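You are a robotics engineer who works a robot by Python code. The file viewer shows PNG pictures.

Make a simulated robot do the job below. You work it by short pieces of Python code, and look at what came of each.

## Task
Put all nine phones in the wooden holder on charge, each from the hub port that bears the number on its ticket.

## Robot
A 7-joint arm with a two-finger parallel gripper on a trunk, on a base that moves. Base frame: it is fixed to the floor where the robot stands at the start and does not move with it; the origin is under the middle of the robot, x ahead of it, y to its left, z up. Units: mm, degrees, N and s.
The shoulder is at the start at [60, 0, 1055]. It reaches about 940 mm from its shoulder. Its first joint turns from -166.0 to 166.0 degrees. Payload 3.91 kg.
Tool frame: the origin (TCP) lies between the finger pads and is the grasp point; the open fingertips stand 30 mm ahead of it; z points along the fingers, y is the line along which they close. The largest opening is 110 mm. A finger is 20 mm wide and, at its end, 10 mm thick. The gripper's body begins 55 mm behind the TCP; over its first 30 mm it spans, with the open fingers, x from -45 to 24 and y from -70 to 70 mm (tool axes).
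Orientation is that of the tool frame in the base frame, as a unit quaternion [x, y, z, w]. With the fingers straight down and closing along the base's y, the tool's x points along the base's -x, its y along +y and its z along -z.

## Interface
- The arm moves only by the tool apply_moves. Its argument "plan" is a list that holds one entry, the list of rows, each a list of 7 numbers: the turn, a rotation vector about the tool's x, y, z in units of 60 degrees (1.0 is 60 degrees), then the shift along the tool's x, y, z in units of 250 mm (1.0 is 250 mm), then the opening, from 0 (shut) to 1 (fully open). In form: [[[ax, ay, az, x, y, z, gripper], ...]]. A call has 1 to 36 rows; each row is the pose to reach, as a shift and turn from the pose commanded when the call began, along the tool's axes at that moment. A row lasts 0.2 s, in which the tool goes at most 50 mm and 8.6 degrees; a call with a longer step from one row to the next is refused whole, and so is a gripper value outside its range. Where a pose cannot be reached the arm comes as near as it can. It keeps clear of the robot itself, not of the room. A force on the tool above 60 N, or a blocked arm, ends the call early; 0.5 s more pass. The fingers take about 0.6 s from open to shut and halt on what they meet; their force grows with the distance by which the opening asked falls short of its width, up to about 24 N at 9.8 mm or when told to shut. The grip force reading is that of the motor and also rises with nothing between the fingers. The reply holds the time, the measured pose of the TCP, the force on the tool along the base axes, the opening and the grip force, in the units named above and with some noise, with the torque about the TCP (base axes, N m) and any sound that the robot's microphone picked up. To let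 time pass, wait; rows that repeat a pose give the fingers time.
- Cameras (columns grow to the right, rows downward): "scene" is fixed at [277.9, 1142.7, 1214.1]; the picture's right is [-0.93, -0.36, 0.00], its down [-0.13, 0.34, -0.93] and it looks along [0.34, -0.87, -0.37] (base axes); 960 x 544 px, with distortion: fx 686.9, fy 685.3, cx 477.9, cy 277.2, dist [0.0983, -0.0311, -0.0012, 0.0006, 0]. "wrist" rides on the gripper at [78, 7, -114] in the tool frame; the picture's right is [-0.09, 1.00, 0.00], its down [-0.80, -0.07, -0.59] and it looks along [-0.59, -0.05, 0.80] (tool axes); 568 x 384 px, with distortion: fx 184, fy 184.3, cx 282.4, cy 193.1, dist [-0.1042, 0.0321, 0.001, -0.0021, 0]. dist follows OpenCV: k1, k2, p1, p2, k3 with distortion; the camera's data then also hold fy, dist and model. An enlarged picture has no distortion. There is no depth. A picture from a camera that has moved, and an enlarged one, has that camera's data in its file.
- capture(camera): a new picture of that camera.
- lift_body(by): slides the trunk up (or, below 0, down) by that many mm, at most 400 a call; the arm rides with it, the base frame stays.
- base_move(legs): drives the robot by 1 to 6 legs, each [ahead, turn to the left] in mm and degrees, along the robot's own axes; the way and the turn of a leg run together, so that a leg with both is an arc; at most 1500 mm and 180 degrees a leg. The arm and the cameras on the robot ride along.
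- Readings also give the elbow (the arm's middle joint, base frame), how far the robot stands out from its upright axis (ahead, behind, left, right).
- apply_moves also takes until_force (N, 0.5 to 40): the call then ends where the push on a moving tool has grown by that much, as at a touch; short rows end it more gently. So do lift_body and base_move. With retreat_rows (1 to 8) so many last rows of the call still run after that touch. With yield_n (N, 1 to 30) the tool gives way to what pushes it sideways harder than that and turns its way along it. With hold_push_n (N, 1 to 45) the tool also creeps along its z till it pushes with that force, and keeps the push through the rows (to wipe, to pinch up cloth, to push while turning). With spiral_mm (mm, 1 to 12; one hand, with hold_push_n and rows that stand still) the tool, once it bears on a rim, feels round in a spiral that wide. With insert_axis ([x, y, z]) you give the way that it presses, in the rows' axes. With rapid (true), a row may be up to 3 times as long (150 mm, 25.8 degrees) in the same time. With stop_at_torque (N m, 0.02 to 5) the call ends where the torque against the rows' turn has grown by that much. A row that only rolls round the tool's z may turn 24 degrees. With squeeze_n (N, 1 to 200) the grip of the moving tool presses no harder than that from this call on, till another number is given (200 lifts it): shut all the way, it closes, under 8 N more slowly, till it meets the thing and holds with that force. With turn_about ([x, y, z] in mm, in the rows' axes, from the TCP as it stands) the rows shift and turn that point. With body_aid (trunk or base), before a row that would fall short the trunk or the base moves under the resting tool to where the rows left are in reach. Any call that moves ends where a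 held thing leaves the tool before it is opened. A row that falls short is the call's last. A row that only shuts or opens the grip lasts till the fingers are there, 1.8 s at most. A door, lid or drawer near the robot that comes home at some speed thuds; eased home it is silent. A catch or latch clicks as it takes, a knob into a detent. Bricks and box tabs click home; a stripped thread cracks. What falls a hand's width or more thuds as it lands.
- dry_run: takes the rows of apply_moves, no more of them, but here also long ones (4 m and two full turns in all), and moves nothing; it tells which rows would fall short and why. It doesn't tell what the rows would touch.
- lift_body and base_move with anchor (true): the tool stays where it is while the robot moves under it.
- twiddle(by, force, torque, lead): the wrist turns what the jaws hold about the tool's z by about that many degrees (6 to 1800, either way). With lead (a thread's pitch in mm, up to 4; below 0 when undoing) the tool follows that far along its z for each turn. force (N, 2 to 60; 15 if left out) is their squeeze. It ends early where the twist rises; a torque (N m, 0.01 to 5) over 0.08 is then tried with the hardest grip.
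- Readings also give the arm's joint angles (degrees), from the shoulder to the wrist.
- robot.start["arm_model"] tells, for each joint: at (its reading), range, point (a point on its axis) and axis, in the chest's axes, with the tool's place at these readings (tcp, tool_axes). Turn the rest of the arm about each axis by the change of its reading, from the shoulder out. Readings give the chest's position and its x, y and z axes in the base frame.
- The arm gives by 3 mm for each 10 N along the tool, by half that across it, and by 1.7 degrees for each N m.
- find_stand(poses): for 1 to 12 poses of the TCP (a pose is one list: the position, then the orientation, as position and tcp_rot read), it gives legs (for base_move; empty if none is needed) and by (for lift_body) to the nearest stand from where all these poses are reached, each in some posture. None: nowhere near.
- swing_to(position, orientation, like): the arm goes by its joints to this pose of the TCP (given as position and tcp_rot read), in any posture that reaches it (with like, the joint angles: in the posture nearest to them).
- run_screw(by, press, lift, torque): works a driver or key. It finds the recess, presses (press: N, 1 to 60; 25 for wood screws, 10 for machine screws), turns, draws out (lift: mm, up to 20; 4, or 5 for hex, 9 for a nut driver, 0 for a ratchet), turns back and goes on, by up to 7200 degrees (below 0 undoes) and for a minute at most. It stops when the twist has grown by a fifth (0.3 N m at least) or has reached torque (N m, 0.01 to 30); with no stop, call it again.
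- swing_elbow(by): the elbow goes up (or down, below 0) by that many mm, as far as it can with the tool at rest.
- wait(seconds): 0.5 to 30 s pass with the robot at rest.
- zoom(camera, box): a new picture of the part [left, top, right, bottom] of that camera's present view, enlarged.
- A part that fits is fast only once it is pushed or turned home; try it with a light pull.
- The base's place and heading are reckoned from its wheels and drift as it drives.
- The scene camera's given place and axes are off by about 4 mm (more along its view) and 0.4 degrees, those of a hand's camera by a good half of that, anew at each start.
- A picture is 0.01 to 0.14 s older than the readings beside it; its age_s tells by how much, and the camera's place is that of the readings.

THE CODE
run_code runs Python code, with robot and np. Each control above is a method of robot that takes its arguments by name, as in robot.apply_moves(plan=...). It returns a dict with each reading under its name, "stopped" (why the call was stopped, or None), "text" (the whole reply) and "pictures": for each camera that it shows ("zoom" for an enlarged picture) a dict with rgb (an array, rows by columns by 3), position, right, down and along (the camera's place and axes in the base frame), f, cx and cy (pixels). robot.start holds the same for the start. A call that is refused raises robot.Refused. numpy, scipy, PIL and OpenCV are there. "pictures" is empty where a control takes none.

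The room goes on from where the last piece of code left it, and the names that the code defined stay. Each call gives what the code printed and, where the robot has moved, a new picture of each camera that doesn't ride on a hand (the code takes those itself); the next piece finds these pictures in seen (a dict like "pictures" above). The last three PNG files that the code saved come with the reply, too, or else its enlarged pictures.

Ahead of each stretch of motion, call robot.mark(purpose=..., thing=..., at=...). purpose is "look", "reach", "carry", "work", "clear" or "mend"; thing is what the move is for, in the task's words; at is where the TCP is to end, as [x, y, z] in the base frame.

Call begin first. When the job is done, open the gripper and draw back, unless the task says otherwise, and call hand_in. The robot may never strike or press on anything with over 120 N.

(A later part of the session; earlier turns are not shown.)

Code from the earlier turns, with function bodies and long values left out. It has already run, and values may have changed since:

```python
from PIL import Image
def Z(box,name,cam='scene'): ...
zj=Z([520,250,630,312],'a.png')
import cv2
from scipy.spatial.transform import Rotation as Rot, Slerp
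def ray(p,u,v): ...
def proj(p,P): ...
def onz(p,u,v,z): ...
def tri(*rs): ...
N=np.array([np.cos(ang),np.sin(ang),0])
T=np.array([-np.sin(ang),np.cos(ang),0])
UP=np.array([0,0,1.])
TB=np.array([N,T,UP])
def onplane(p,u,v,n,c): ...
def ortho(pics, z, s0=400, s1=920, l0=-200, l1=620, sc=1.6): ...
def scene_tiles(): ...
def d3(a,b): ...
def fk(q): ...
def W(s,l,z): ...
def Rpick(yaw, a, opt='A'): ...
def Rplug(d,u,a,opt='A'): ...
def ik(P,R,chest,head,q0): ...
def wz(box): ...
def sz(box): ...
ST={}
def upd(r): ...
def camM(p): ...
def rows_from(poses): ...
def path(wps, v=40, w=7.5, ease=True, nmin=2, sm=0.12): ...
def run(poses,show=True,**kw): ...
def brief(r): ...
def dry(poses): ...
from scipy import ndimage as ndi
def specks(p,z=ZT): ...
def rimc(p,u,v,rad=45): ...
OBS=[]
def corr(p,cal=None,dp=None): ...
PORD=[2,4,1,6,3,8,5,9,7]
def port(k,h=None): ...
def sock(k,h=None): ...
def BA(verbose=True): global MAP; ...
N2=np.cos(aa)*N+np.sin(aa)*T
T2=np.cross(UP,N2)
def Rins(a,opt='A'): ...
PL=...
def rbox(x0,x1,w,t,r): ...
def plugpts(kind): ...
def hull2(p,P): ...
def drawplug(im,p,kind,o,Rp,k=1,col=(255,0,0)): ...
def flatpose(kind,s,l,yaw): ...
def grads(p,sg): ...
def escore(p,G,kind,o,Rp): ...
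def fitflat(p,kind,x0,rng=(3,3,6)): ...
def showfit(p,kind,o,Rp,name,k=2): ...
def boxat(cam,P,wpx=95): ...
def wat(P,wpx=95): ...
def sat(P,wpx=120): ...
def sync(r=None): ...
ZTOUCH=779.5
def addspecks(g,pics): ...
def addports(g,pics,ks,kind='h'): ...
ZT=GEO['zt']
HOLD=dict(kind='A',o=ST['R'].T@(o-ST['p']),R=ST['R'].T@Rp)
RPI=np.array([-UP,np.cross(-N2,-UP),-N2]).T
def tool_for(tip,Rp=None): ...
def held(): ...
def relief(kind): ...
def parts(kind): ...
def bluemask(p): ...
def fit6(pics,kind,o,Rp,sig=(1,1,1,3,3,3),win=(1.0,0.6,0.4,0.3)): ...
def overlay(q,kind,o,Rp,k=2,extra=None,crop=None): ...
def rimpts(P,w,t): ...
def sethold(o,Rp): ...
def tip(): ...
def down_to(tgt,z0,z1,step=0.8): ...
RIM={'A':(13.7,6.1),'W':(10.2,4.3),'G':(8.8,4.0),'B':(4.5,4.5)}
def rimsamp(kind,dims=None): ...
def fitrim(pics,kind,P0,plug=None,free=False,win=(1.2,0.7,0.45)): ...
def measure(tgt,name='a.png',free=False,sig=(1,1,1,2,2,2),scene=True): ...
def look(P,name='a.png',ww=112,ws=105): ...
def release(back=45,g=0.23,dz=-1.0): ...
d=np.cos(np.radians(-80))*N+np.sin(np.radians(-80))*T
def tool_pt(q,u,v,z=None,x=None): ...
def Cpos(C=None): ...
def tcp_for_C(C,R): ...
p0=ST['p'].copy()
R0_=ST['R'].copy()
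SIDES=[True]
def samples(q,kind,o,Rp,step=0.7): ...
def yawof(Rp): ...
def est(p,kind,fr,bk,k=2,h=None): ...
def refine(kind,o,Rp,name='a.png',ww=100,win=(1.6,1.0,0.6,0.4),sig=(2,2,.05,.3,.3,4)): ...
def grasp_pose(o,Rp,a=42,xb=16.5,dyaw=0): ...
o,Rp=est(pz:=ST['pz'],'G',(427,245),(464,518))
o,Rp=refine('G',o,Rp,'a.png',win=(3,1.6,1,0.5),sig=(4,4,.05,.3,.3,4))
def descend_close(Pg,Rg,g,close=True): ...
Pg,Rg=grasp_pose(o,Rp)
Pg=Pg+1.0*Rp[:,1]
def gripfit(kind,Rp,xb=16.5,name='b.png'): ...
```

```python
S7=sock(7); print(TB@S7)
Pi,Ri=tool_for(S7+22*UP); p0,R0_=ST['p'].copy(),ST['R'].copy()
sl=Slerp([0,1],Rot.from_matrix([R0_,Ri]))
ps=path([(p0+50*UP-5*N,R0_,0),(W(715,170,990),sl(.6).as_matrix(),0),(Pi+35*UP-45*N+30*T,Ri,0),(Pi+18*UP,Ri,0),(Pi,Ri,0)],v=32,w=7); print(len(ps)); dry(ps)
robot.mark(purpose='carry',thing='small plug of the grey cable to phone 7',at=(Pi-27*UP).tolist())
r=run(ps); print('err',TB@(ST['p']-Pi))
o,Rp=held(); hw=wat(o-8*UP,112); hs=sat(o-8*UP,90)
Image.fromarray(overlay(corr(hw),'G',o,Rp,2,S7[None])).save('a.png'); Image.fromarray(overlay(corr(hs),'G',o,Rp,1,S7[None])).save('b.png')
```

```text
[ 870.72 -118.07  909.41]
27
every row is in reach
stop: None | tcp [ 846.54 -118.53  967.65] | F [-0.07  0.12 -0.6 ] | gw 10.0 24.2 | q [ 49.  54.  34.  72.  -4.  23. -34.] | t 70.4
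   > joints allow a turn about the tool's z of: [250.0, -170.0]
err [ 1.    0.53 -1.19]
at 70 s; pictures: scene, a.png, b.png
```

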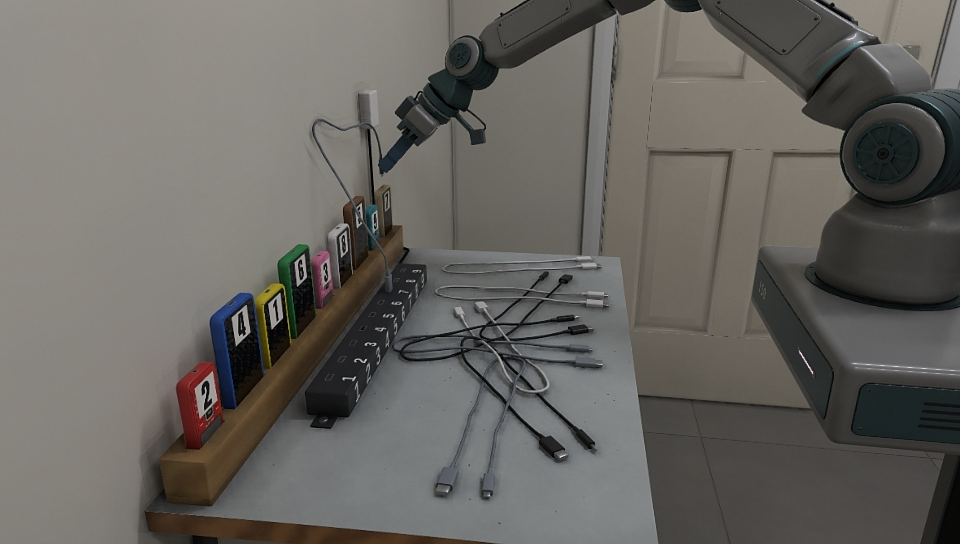

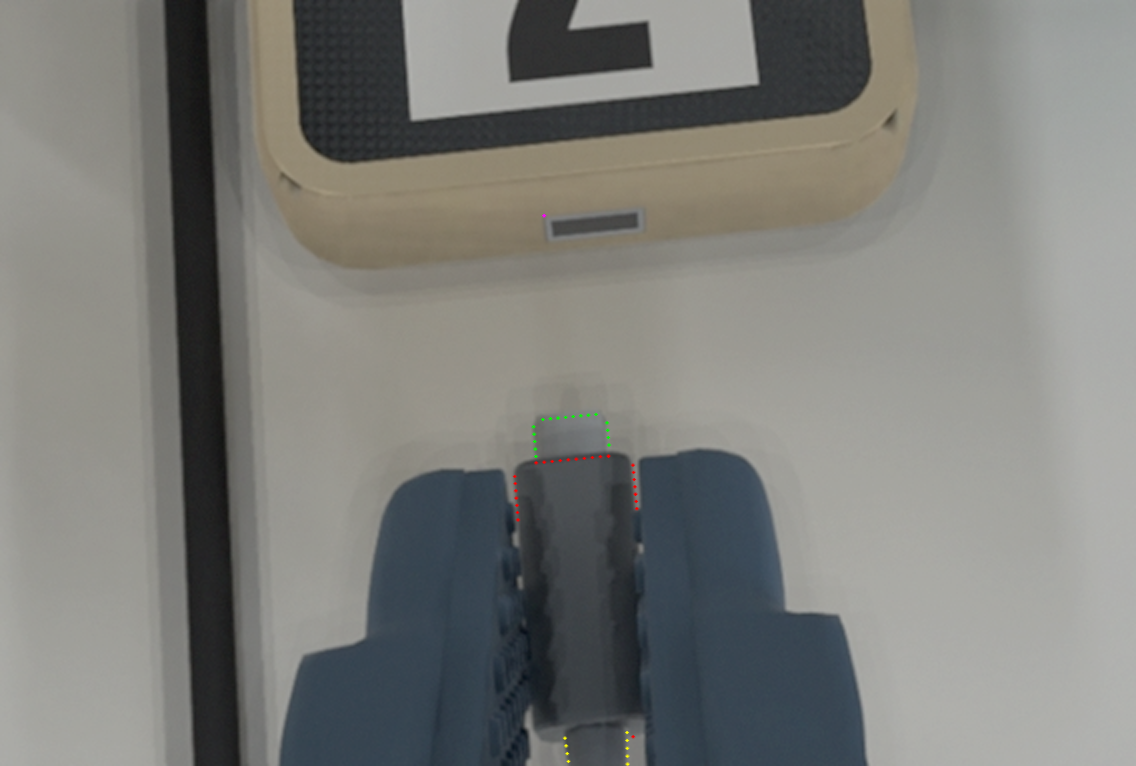

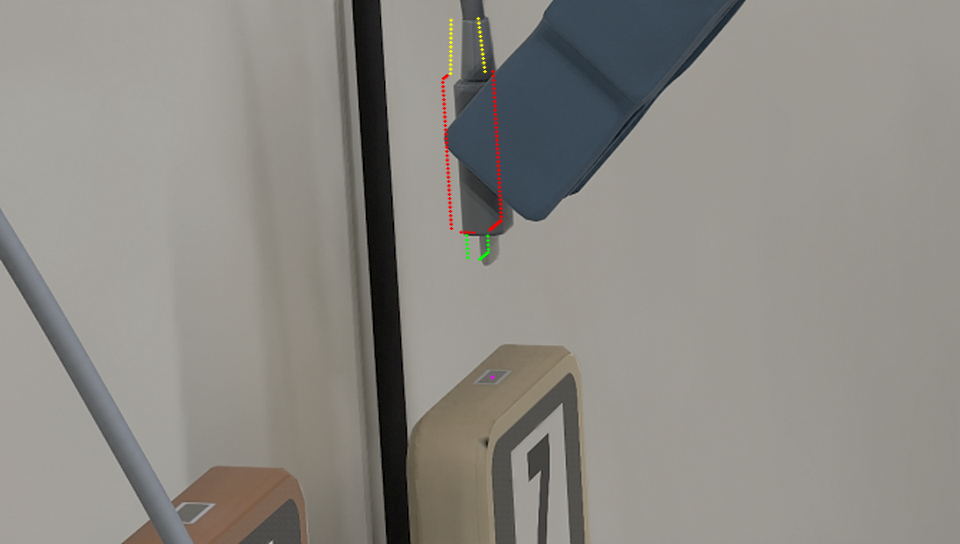

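```python
Image.fromarray(ST['w']['rgb']).resize((1136,768),Image.LANCZOS).save('b.png')
P,e=tri(ray(corr(hw),595/2-.25,224/2-.25),ray(corr(hs),492,377)); print(TB@P,e)
OBS.append(('w5',hw,595/2-.25,224/2-.25,('p',7)))
q9=wat(sock(9)+3*T,100); q5=wat(sock(5)+3*T,100)
Image.fromarray(np.hstack([q9['rgb'],q5['rgb']])).save('c.png')
def measure(tgt,name='a.png',free=False,sig=(1.5,1.5,1.5,2,2,2),scene=True,win=(2.2,1.2,0.6,0.4,0.3),rwin=(1.6,0.8,0.45)):
    SIDES[0]=False; kind=HOLD['kind']; o,Rp=held(); mid=(o+16*UP+tgt)/2
    hw=corr(wat(mid,112)); hs=corr(sat(mid,95)); pics=[hw,hs] if scene else [hw]
    o2,Rp2,x,n=fit6(pics,kind,o,Rp,sig,win); P,dm,n2=fitrim(pics,kind,tgt,(o2,Rp2),free,rwin)
    ex=np.array([P+X for X,_ in rimsamp(kind,tuple(dm))])[::2]
    Image.fromarray(np.hstack([overlay(q,kind,o2,Rp2,2,ex,(600,760,0)) for q in (hw,hs)])).save(name)
    e=o2+Rp2[:,0]*PL[kind]['ml']-P; ang=np.degrees(Rot.from_matrix(Rp2@RPI.T).as_rotvec())
    print('fit',x,n,'| rim shift',TB@(P-tgt),dm,n2); print('tip-socket',TB@e,'ang',TB@ang)
    ST['meas']=(hw,hs,o2,Rp2,P); return o2,Rp2,P
o2,Rp2,P7=measure(P,free=True)
```

```text
[ 869.52 -113.22  911.07] [0.45, 0.45]
fit [ 0.67 -0.04  1.93 -0.66 -0.21 -0.14] [44, 89] | rim shift [-2.61 -0.05  2.04] [8.67 3.61] [40, 9]
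tip-socket [ 2.84 -4.   16.44] ang [0.36 0.22 0.84]
at 70 s; pictures: b.png, c.png, a.png
```

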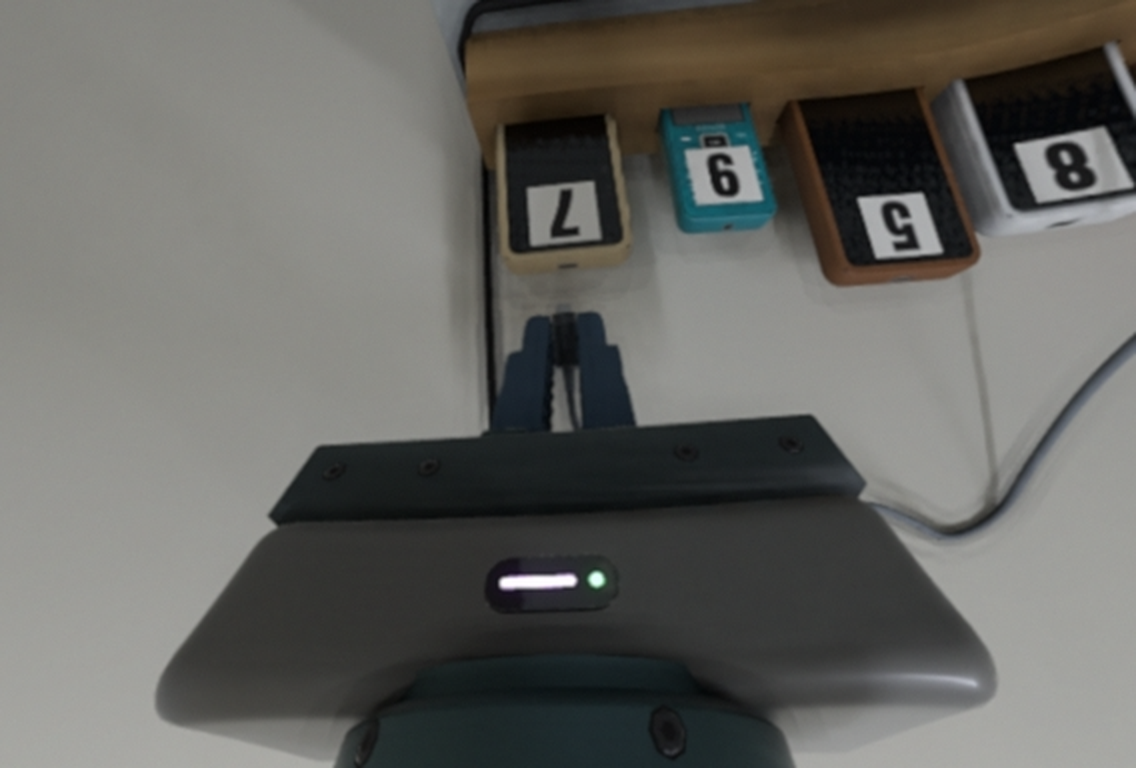

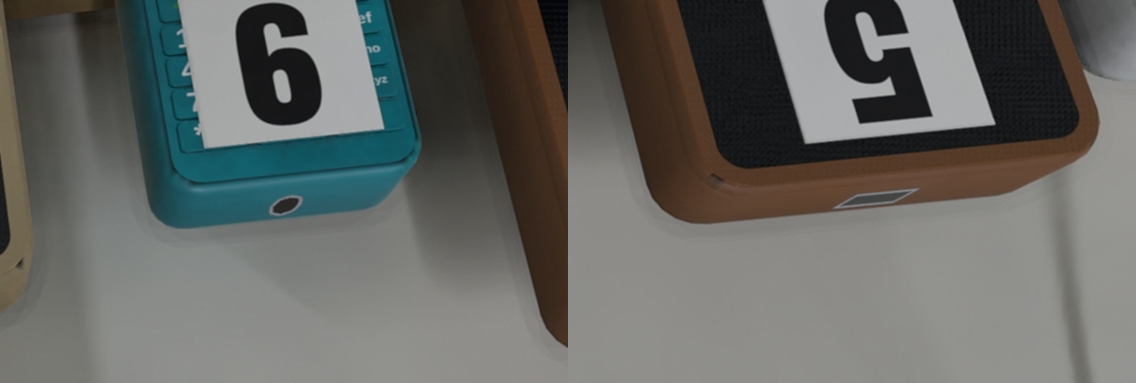

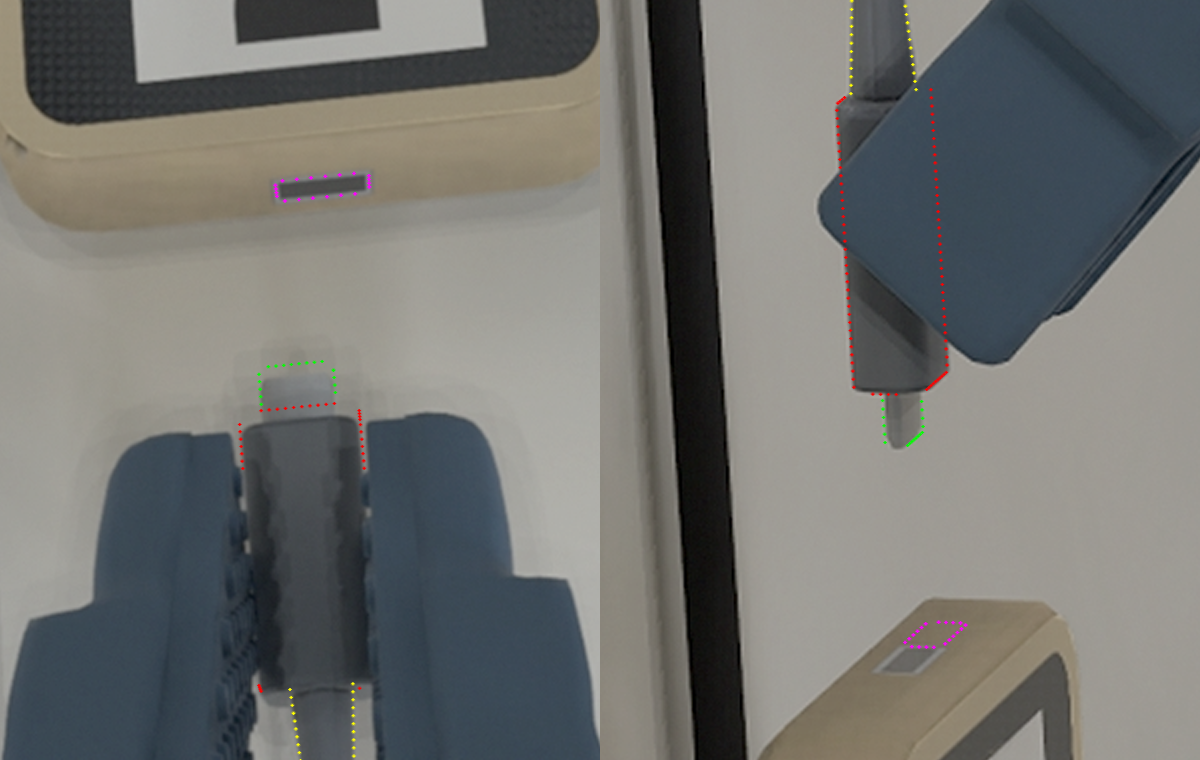

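```python
RIM['G']=(8.6,3.6); RIM['W']=(10.1,4.2); RIM['B']=(4.6,4.6)
def findsock(q,kind,P,rng=3.0):
    im=cv2.GaussianBlur(q['rgb'].astype(np.float32),(0,0),0.6); gm=im.min(2); ga=im.mean(2); sat_=im.max(2)-gm
    c=proj(q,P); S=np.array([X for X,_ in rimsamp(kind)]); w,t=RIM[kind]
    rim=proj(q,P+S)-c; k=np.array([(w-1.6)/w,(t-1.5)/t]); inn=proj(q,P+np.outer(S@T2*k[0],T2)+np.outer(S@N2*k[1],N2))-c
    sc=q['f']/((P-q['position'])@q['along'])
    def score(U):
        a=ndi.map_coordinates(gm,(U[:,None]+rim).reshape(-1,2).T[::-1],order=1,mode='nearest').reshape(len(U),-1)
        b=ndi.map_coordinates(ga,(U[:,None]+inn).reshape(-1,2).T[::-1],order=1,mode='nearest').reshape(len(U),-1)
        return np.clip(a-b,-20,45).mean(1)+0.1*(a-b).mean(1)
    g=np.arange(-rng*sc,rng*sc,0.7); U=c+np.array(np.meshgrid(g,g)).reshape(2,-1).T; s=score(U); u=U[s.argmax()]
    g=np.arange(-1.5,1.51,0.15); U=u+np.array(np.meshgrid(g,g)).reshape(2,-1).T; s=score(U); wgt=np.clip(s-s.max()*0.93,0,None); u=(U*wgt[:,None]).sum(0)/wgt.sum()
    return u,float(s.max())
def measure(tgt,name='a.png',sig=(1.5,1.5,1.5,2,2,2),win=(2.2,1.2,0.6,0.4,0.3),rng=3.0,uw=None,us=None):
    SIDES[0]=False; kind=HOLD['kind']; o,Rp=held(); mid=(o+22*UP+tgt)/2
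    rw=wat(mid,112); rs_=sat(mid,95); hw=corr(rw); hs=corr(rs_)
    a,sa=findsock(hw,kind,tgt,rng); b,sb=findsock(hs,kind,tgt,min(rng,2.0))
    if uw is not None: a=np.array(uw)
    if us is not None: b=np.array(us)
    (ow,dw),(os_,ds)=ray(hw,*a),ray(hs,*b); t=np.linalg.lstsq(np.array([dw,-ds]).T,os_-ow,rcond=None)[0]
    P=os_+t[1]*ds; sh=P-(ow+t[0]*dw); hw['position']=hw['position']+sh; o=o+sh
    o2,Rp2,x,n=fit6([hw,hs],kind,o,Rp,sig,win)
    ex=np.array([P+X for X,_ in rimsamp(kind)])[::2]
    Image.fromarray(np.hstack([overlay(q,kind,o2,Rp2,2,ex,(600,760,2)) for q in (hw,hs)])).save(name)
    e=o2+Rp2[:,0]*PL[kind]['ml']-P; ang=np.degrees(Rot.from_matrix(Rp2@RPI.T).as_rotvec())
    print('fit',x,n,'| sock',TB@P,'shift',TB@(P-tgt),'cam',TB@sh,'scores',round(sa),round(sb)); print('tip-socket',TB@e,'ang',TB@ang)
    ST['meas']=dict(rw=rw,rs=rs_,a=a,b=b,P=P,e=e); HOLD['o']=ST['R'].T@(o2-sh-ST['p']); HOLD['R']=ST['R'].T@Rp2
    return P-sh
OBS.append(('w5',q9,286,204,('p',9))); OBS.append(('w5',q5,876-568,199,('p',5)))
OBS[-3]=('w5',wat(P,112),*findsock(corr(wat(P,112)),'G',P)[0],('p',7))
BA(); print([ (k,TB@sock(k)) for k in PORD])
Pt=measure(sock(7))
```

```text
scene [-3.11 -4.6   7.55 -0.23  0.03  0.35] wrist [ 0.72  0.67  0.43  0.13 -0.02  0.  ] +- [0.42 0.38 0.46 0.05 0.04 0.05]
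zt 780.05 0.36 hub [803.8  374.48 812.46  43.08  -0.37] [0.49 0.5  0.36 0.07 0.06]
ph [873.16 518.9   79.    -0.36 896.99 910.99 931.06] [0.62 0.85 0.1  0.06 0.42 0.42 0.43]
dp [0.2  0.16 0.52 0.03 0.02 0.02]
res 0.055860785956845946 [('s', ('p', 3), np.float64(0.19)), ('w5', ('p', 5), np.float64(0.18)), ('w5', ('p', 7), np.float64(0.15)), ('w2', ('h', 3), np.float64(0.14)), ('w5', ('p', 9), np.float64(0.14)), ('s', ('p', 7), np.float64(0.13))]
[(2, array([873.16, 518.9 , 896.99])), (4, array([872.66, 439.89, 931.06])), (1, array([872.16, 360.89, 910.99])), (6, array([871.65, 281.89, 931.06])), (3, array([871.15, 202.88, 896.99])), (8, array([870.65, 123.88, 910.99])), (5, array([870.15,  44.88, 931.06])), (9, array([869.64, -34.13, 896.99])), (7, array([ 869.14, -113.13,  910.99]))]
fit [-0.09  0.08  1.85 -0.6  -0.21  0.03] [68, 89] | sock [ 869.14 -113.26  911.05] shift [ 0.   -0.13  0.06] cam [-0.23  0.04 -0.41] scores 40 17
tip-socket [ 0.45 -4.11 18.86] ang [0.18 0.23 0.78]
at 70 s; pictures: a.png
```

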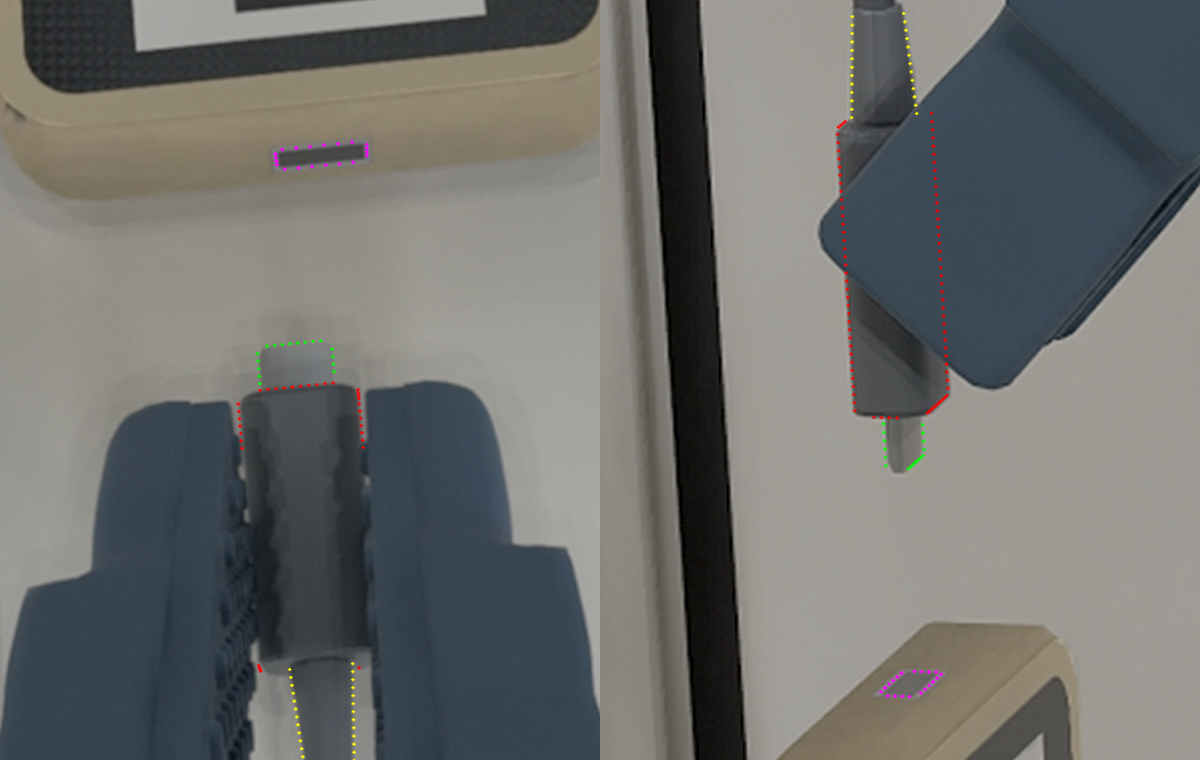

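```python
def approach(Pt,h,rot=True):
    P,R=tool_for(Pt+h*UP)
    if not rot: R=ST['R']; P=ST['p']+Pt+h*UP-tip()
    dz=(ST['p']-P)[2]
    return run(path([(P+min(5,0.5*dz)*UP,R,0),(P,R,0)],v=5,w=2))
robot.mark(purpose='work',thing='small plug into phone 7',at=tool_for(Pt-5*UP)[0].tolist())
r=approach(Pt,4.5); Pt=measure(sock(7))
```

```text
stop: None | tcp [ 846.27 -114.36  952.42] | F [0.83 0.94 0.1 ] | gw 10.0 24.0 | q [ 48.  54.  32.  74.  -4.  21. -33.] | t 71.6
   > joints allow a turn about the tool's z of: [250.0, -180.0]
fit [-0.16 -0.3   0.02 -0.87 -0.14 -0.77] [67, 88] | sock [ 869.32 -113.92  910.86] shift [ 0.18 -0.8  -0.13] cam [ 0.64 -0.16  1.33] scores 33 15
tip-socket [0.86 0.14 5.69] ang [0.41 0.36 0.69]
at 72 s; pictures: scene, a.png
```

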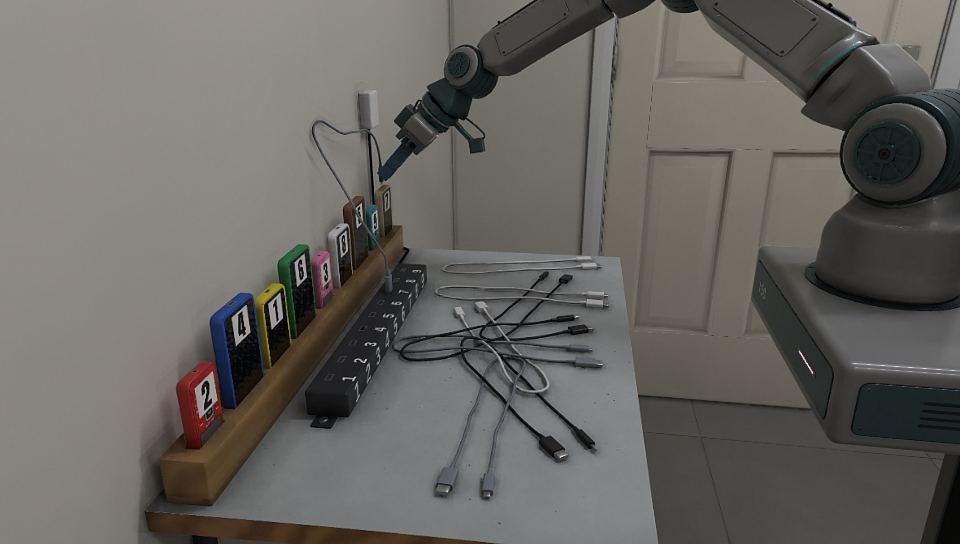

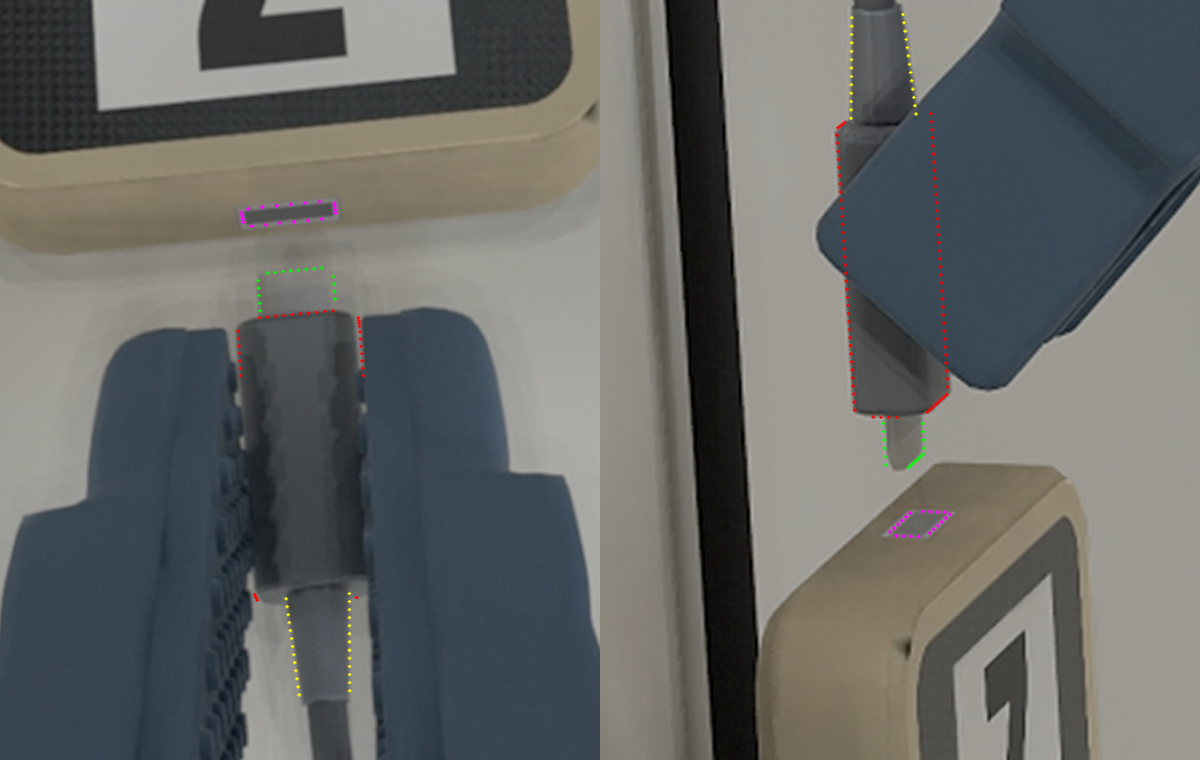

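```python
def enter(depth=4.5,f=4,bias=(0,0)):
    e=ST['meas']['e']; p0,R0_=ST['p'].copy(),ST['R'].copy(); dv=-e*[1,1,0]+bias[0]*N+bias[1]*T; h=e[2]
    zs=[min(1.5,h*0.25)]+list(np.arange(min(1.5,h*0.25)+1.2,h-1.5,1.5))+list(np.arange(h-1.0,h+depth,0.7))
    r=run([(p0+dv-z*UP,R0_,0) for z in zs],until_force=f); print('moved',TB@(ST['p']-p0),'h was',h); return r
r=enter(); look(sock(7)+12*UP,ws=95)
```

```text
stop: stopped in row 10: the force on the tool changed by as much as was asked; the commanded pose now lies on the row's line, as far along as the tool got | tcp [ 845.79 -115.88  947.41] | F [1.48 0.17 0.8 ] | gw 10.0 24.0 | q [ 48.  55.  32.  74.  -4.  20. -33.] | t 74.2
   > joints allow a turn about the tool's z of: [250.0, -180.0]
   > stopped in row 10: the force on the tool changed by as much as was asked; the commanded pose now lies on the row's line, as far along as the tool got
moved [-0.48 -1.52 -5.01] h was 5.693857791862797
at 74 s; pictures: scene, a.png
```

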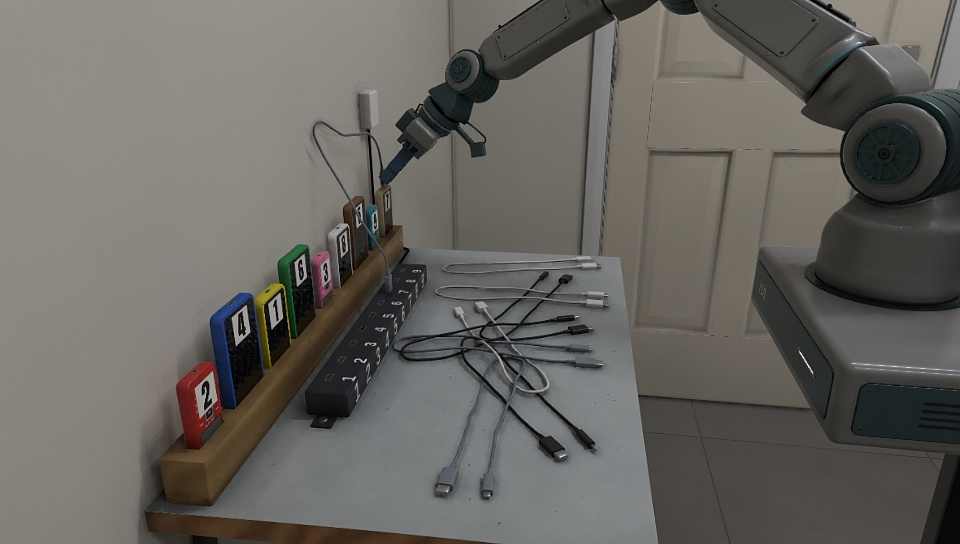

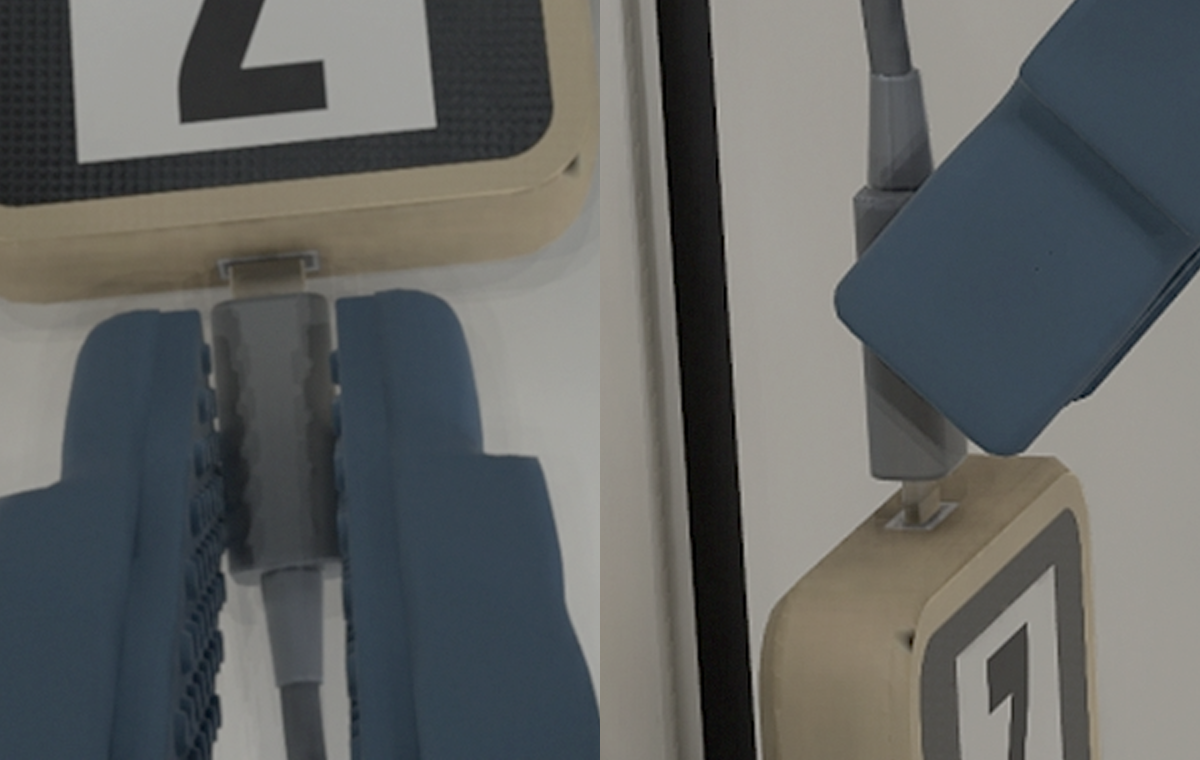

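```python
def press(d,f=15,dv=np.zeros(3)):
    p0,R0_=ST['p'].copy(),ST['R'].copy()
    r=run([(p0+dv-z*UP,R0_,0) for z in np.arange(1.0,d+.01,1.0)],until_force=f); print('moved',TB@(ST['p']-p0)); return r
r=press(9); look(sock(7)+12*UP,ws=95)
```

```text
stop: None | tcp [ 844.55 -113.62  942.71] | F [ 1.29 -0.2   6.7 ] | gw 10.0 24.5 | q [ 49.  55.  32.  75.  -4.  19. -33.] | t 76.4
   > joints allow a turn about the tool's z of: [250.0, -180.0]
   > heard: snap
moved [-1.24  2.26 -4.7 ]
at 76 s; pictures: scene, a.png
```

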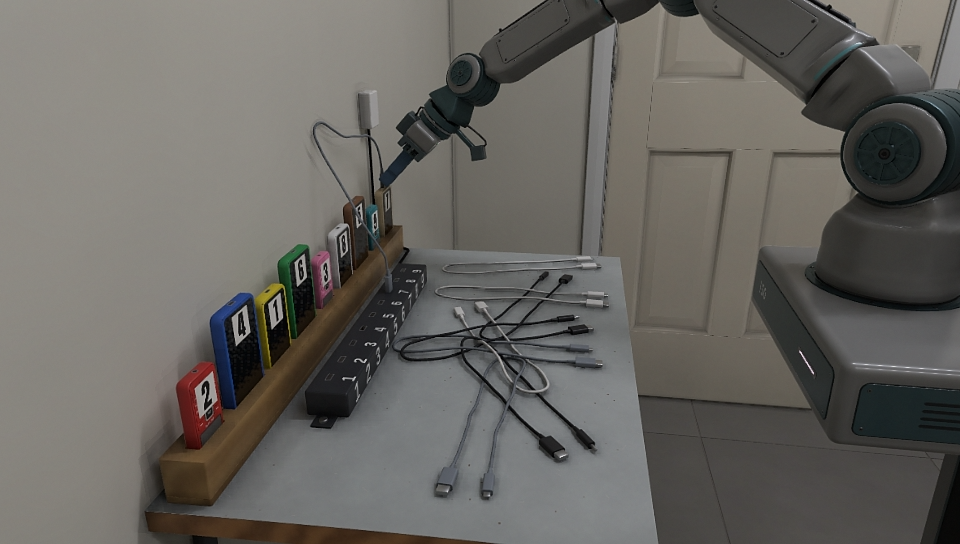

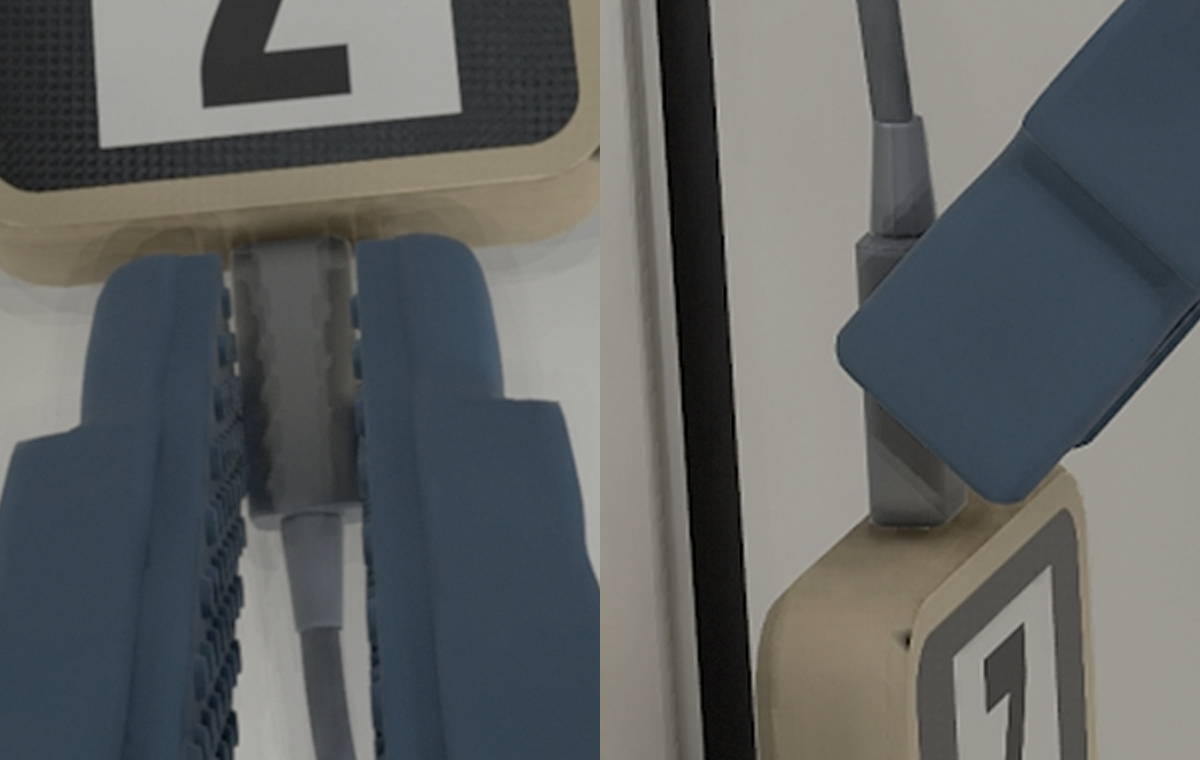

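```python
def pull(d):
    p0,R0_=ST['p'].copy(),ST['R'].copy()
    r=run([(p0+z*UP,R0_,0) for z in (d*.55,d*.85,d,d,d)]); print('moved',TB@(ST['p']-p0)); return r
r=pull(5.8); look(sock(7)+12*UP,ws=95)
Image.fromarray(sz([290,90,560,400])['rgb']).save('b.png')
```

```text
stop: None | tcp [ 845.39 -115.05  943.49] | F [ 0.17 -0.14 -2.  ] | gw 10.0 23.8 | q [ 48.  55.  32.  74.  -4.  20. -33.] | t 77.5
   > mean force: [0.07, -0.24, -1.28]
   > joints allow a turn about the tool's z of: [250.0, -180.0]
moved [ 0.83 -1.42  0.78]
at 78 s; pictures: scene, a.png, b.png
```

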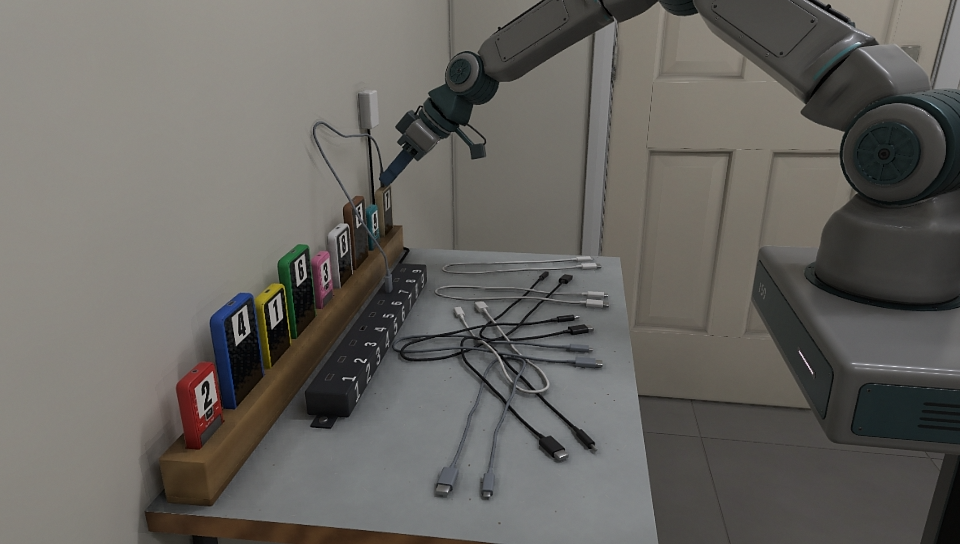

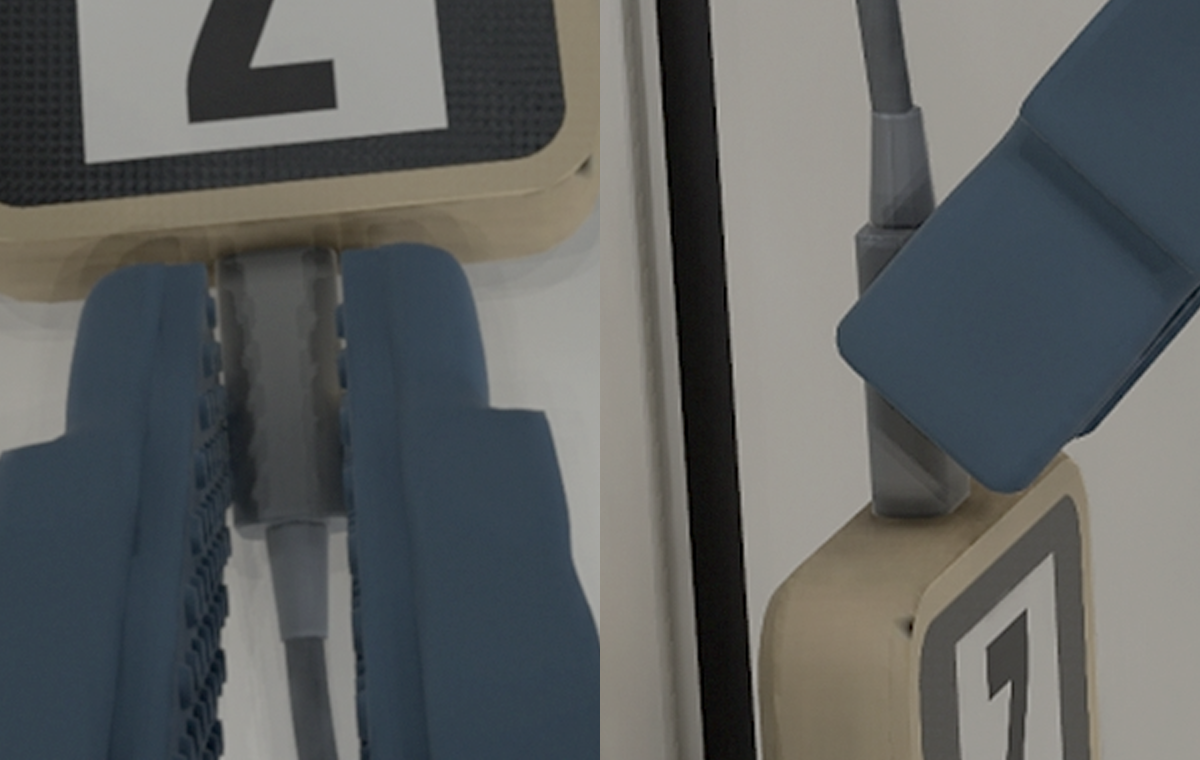

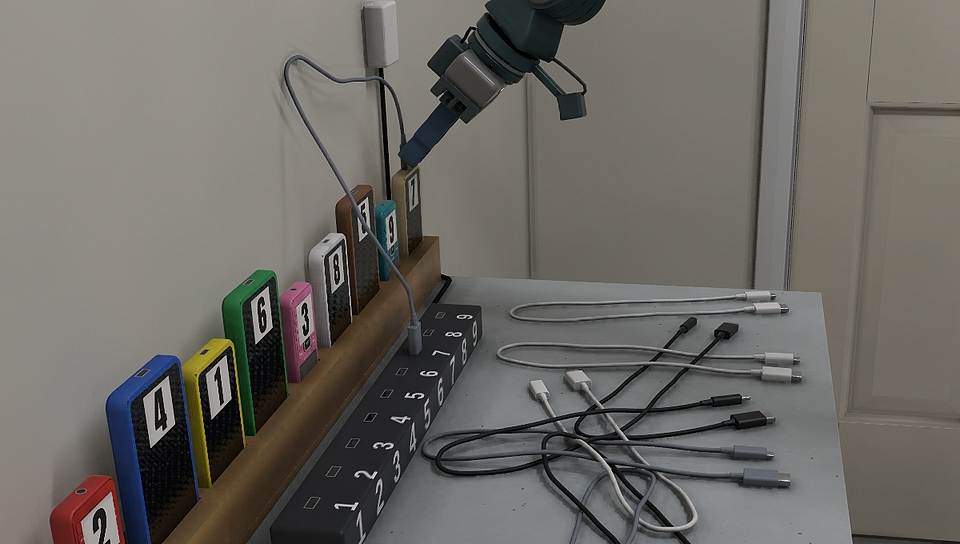

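```python
def letgo(thing,dz=-1.2,g=None,back=40):
    g=g or (PL[HOLD['kind']]['Wd']+8)/110; p0,R0_=ST['p'].copy(),ST['R'].copy(); pb=p0-back*R0_[:,2]+6*UP
    robot.mark(purpose='clear',thing=thing,at=pb.tolist())
    run([(p0+dz*UP,R0_,0),(p0+dz*UP,R0_,g)],show=False); return pb,R0_,g
def sfit(p,kind,fr,bk,k=1,name=None):
    o,Rp=est(p,kind,fr,bk,k); SIDES[0]=True; o,Rp,x6,n=fit6([corr(p)],kind,o,Rp,(2,2,.05,.3,.3,4),(1.2,.7,.4)); print(kind,TB@o,round(yawof(Rp),1),x6,n)
    if name: Image.fromarray(overlay(corr(p),kind,o,Rp,1)).save(name)
    return o,Rp
o,Rp=sfit(zj,'A',(722,455),(578,445))
Pg,Rg=grasp_pose(o,Rp)
pb,Rb,g=letgo('small plug in phone 7')
ps=path([(pb,Rb,g),(W(650,-20,965),Slerp([0,1],Rot.from_matrix([Rb,Rg]))(.5).as_matrix(),.24),(Pg+55*UP+5*N,Rg,.25),(Pg+22*UP,Rg,.25)]); print(len(ps)); dry(ps)
robot.mark(purpose='reach',thing='USB plug of the white cable for phone 4',at=Pg.tolist())
r=run(ps); o,Rp=refine('A',o,Rp)
```

```text
A [481.85  61.92 784.05] 178.2 [ 0.16  0.04  0.   -1.79  1.63  0.93] [171]
16
every row is in reach
stop: None | tcp [514.42  60.09 827.68] | F [-0.22  0.36 -0.9 ] | gw 27.1 0.0 | q [ 24.  53.  10. 100. -18.  76.  -1.] | t 81.9
   > joints allow a turn about the tool's z of: [250.0, -210.0]
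plug [483.17  62.01 784.1 ] 178.5 corr [-1.32 -0.14  0.    0.06  0.07  0.3 ] [168]
at 82 s; pictures: scene, a.png
```

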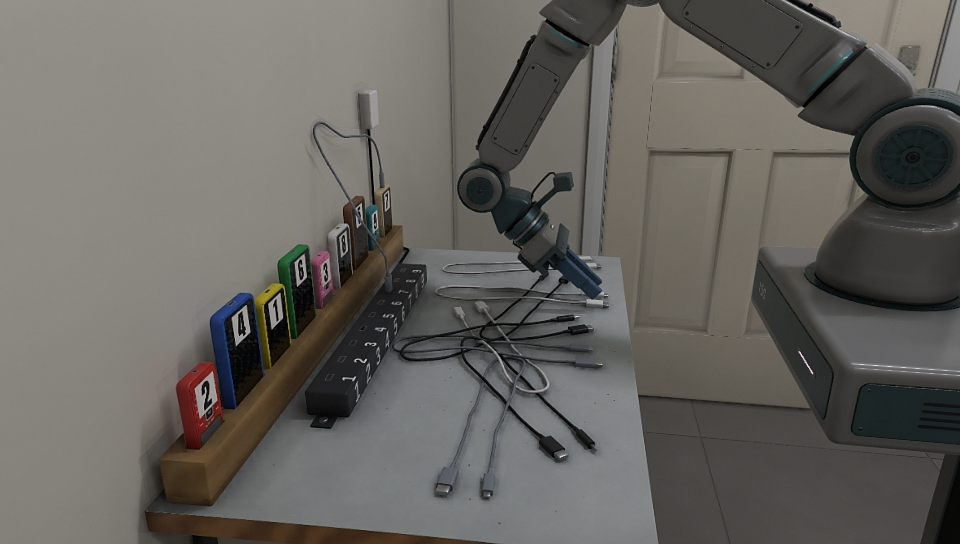

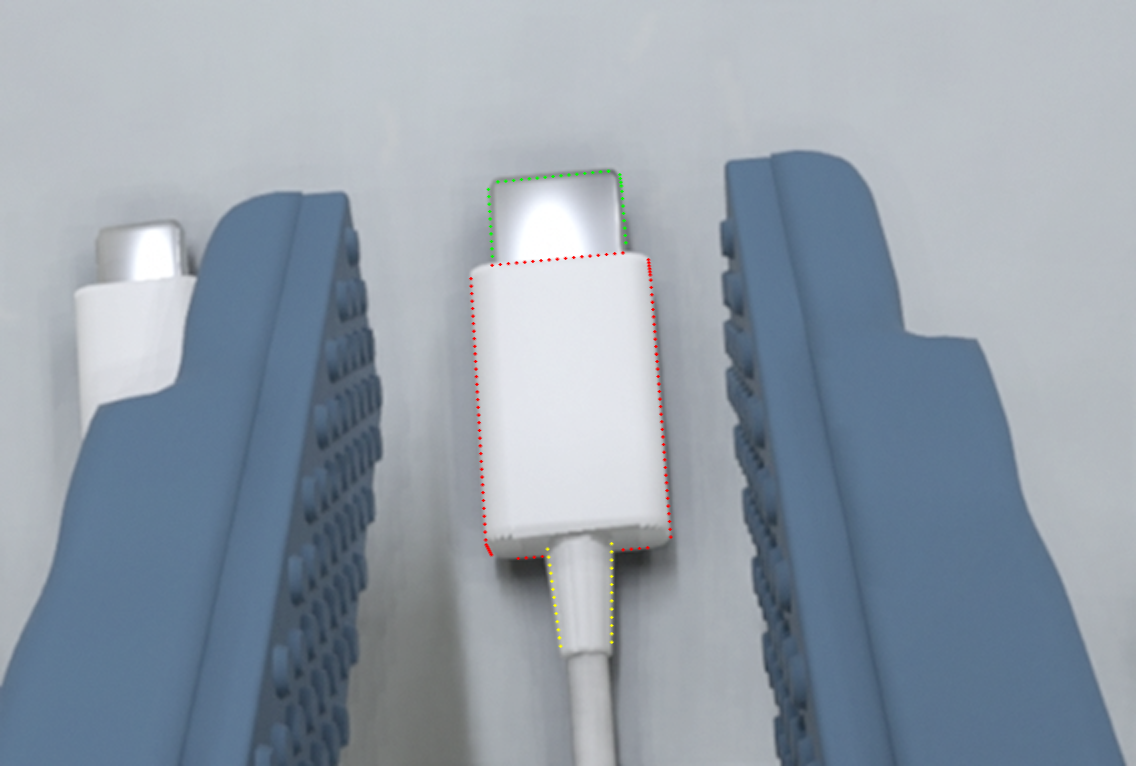

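```python
Pg,Rg=grasp_pose(o,Rp); ok=descend_close(Pg,Rg,.24); gripfit('A',Rp)
def carry(tgt,mids,thing,h=9,lift=45,v=32,pre=None,fr=None):
    Pi,Ri=tool_for(tgt+h*UP); p0,R0_=ST['p'].copy(),ST['R'].copy(); sl=Slerp([0,1],Rot.from_matrix([R0_,Ri]))
    fr=fr or [(i+1)/(len(mids)+1) for i in range(len(mids))]
    pre=Pi+50*UP-20*N if pre is None else Pi+pre
    ps=path([(p0+lift*UP,R0_,0)]+[(m,sl(f).as_matrix(),0) for m,f in zip(mids,fr)]+[(pre,Ri,0),(Pi+20*UP,Ri,0),(Pi,Ri,0)],v=v,w=7)
    ps=ps[:-1]+[((ps[-2][0]*.35+Pi*.65),Ri,0),ps[-1]]
    d=robot.dry_run(plan=[rows_from(ps[:36])])['text']; print(len(ps),d)
    if not d.startswith('every'): return None
    robot.mark(purpose='carry',thing=thing,at=(Pi-h*UP).tolist())
    r=run(ps); print('err',TB@(ST['p']-Pi)); return r
if ok and 14<ST['gw']<16.5:
    r=carry(port(4),[W(630,140,935)],'USB plug of the white cable to hub port 4'); Pt=measure(port(4))
    Image.fromarray(sz([290,150,640,420])['rgb']).save('c.png')
```

```text
stop: stopped in row 8: the force on the tool changed by as much as was asked; the commanded pose now lies on the row's line, as far along as the tool got | tcp [514.53  60.32 807.72] | F [0.31 0.03 0.3 ] | gw 27.1 0.1 | q [ 24.  55.   9.  99. -18.  75.  -1.] | t 84.1
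   > joints allow a turn about the tool's z of: [250.0, -210.0]
   > stopped in row 8: the force on the tool changed by as much as was asked; the commanded pose now lies on the row's line, as far along as the tool got
C [498.99  61.66 780.2 ]
stop: None | tcp [514.58  60.15 807.73] | F [ 0.37 -0.19  1.4 ] | gw 14.9 23.9 | q [ 23.  55.   9.  99. -18.  75.  -1.] | t 84.8
   > mean force: [0.26, -0.42, 0.18]
   > joints allow a turn about the tool's z of: [250.0, -210.0]
grip corr [-0.3   0.28  0.09  0.08 -0.6  -0.1 ] [92]
[ 3.76  0.59 39.4 ]
19 every row is in reach
stop: None | tcp [778.96 245.63 860.34] | F [-0.01  0.41 -1.1 ] | gw 14.9 24.2 | q [-18.  44. -16. 112. -12. -17.  23.] | t 89.0
   > joints allow a turn about the tool's z of: [300.0, -300.0]
err [-0.08  0.82 -1.35]
fit [-0.32 -0.04  0.79 -0.81  0.98  0.13] [106, 102] | sock [803.16 244.23 811.99] shift [ 0.19 -1.   -0.47] cam [ 0.11 -0.08  0.23] scores 43 48
tip-socket [-0.77  1.75  8.69] ang [-0.21 -1.04  0.88]
at 89 s; pictures: scene, b.png, a.png, c.png
```

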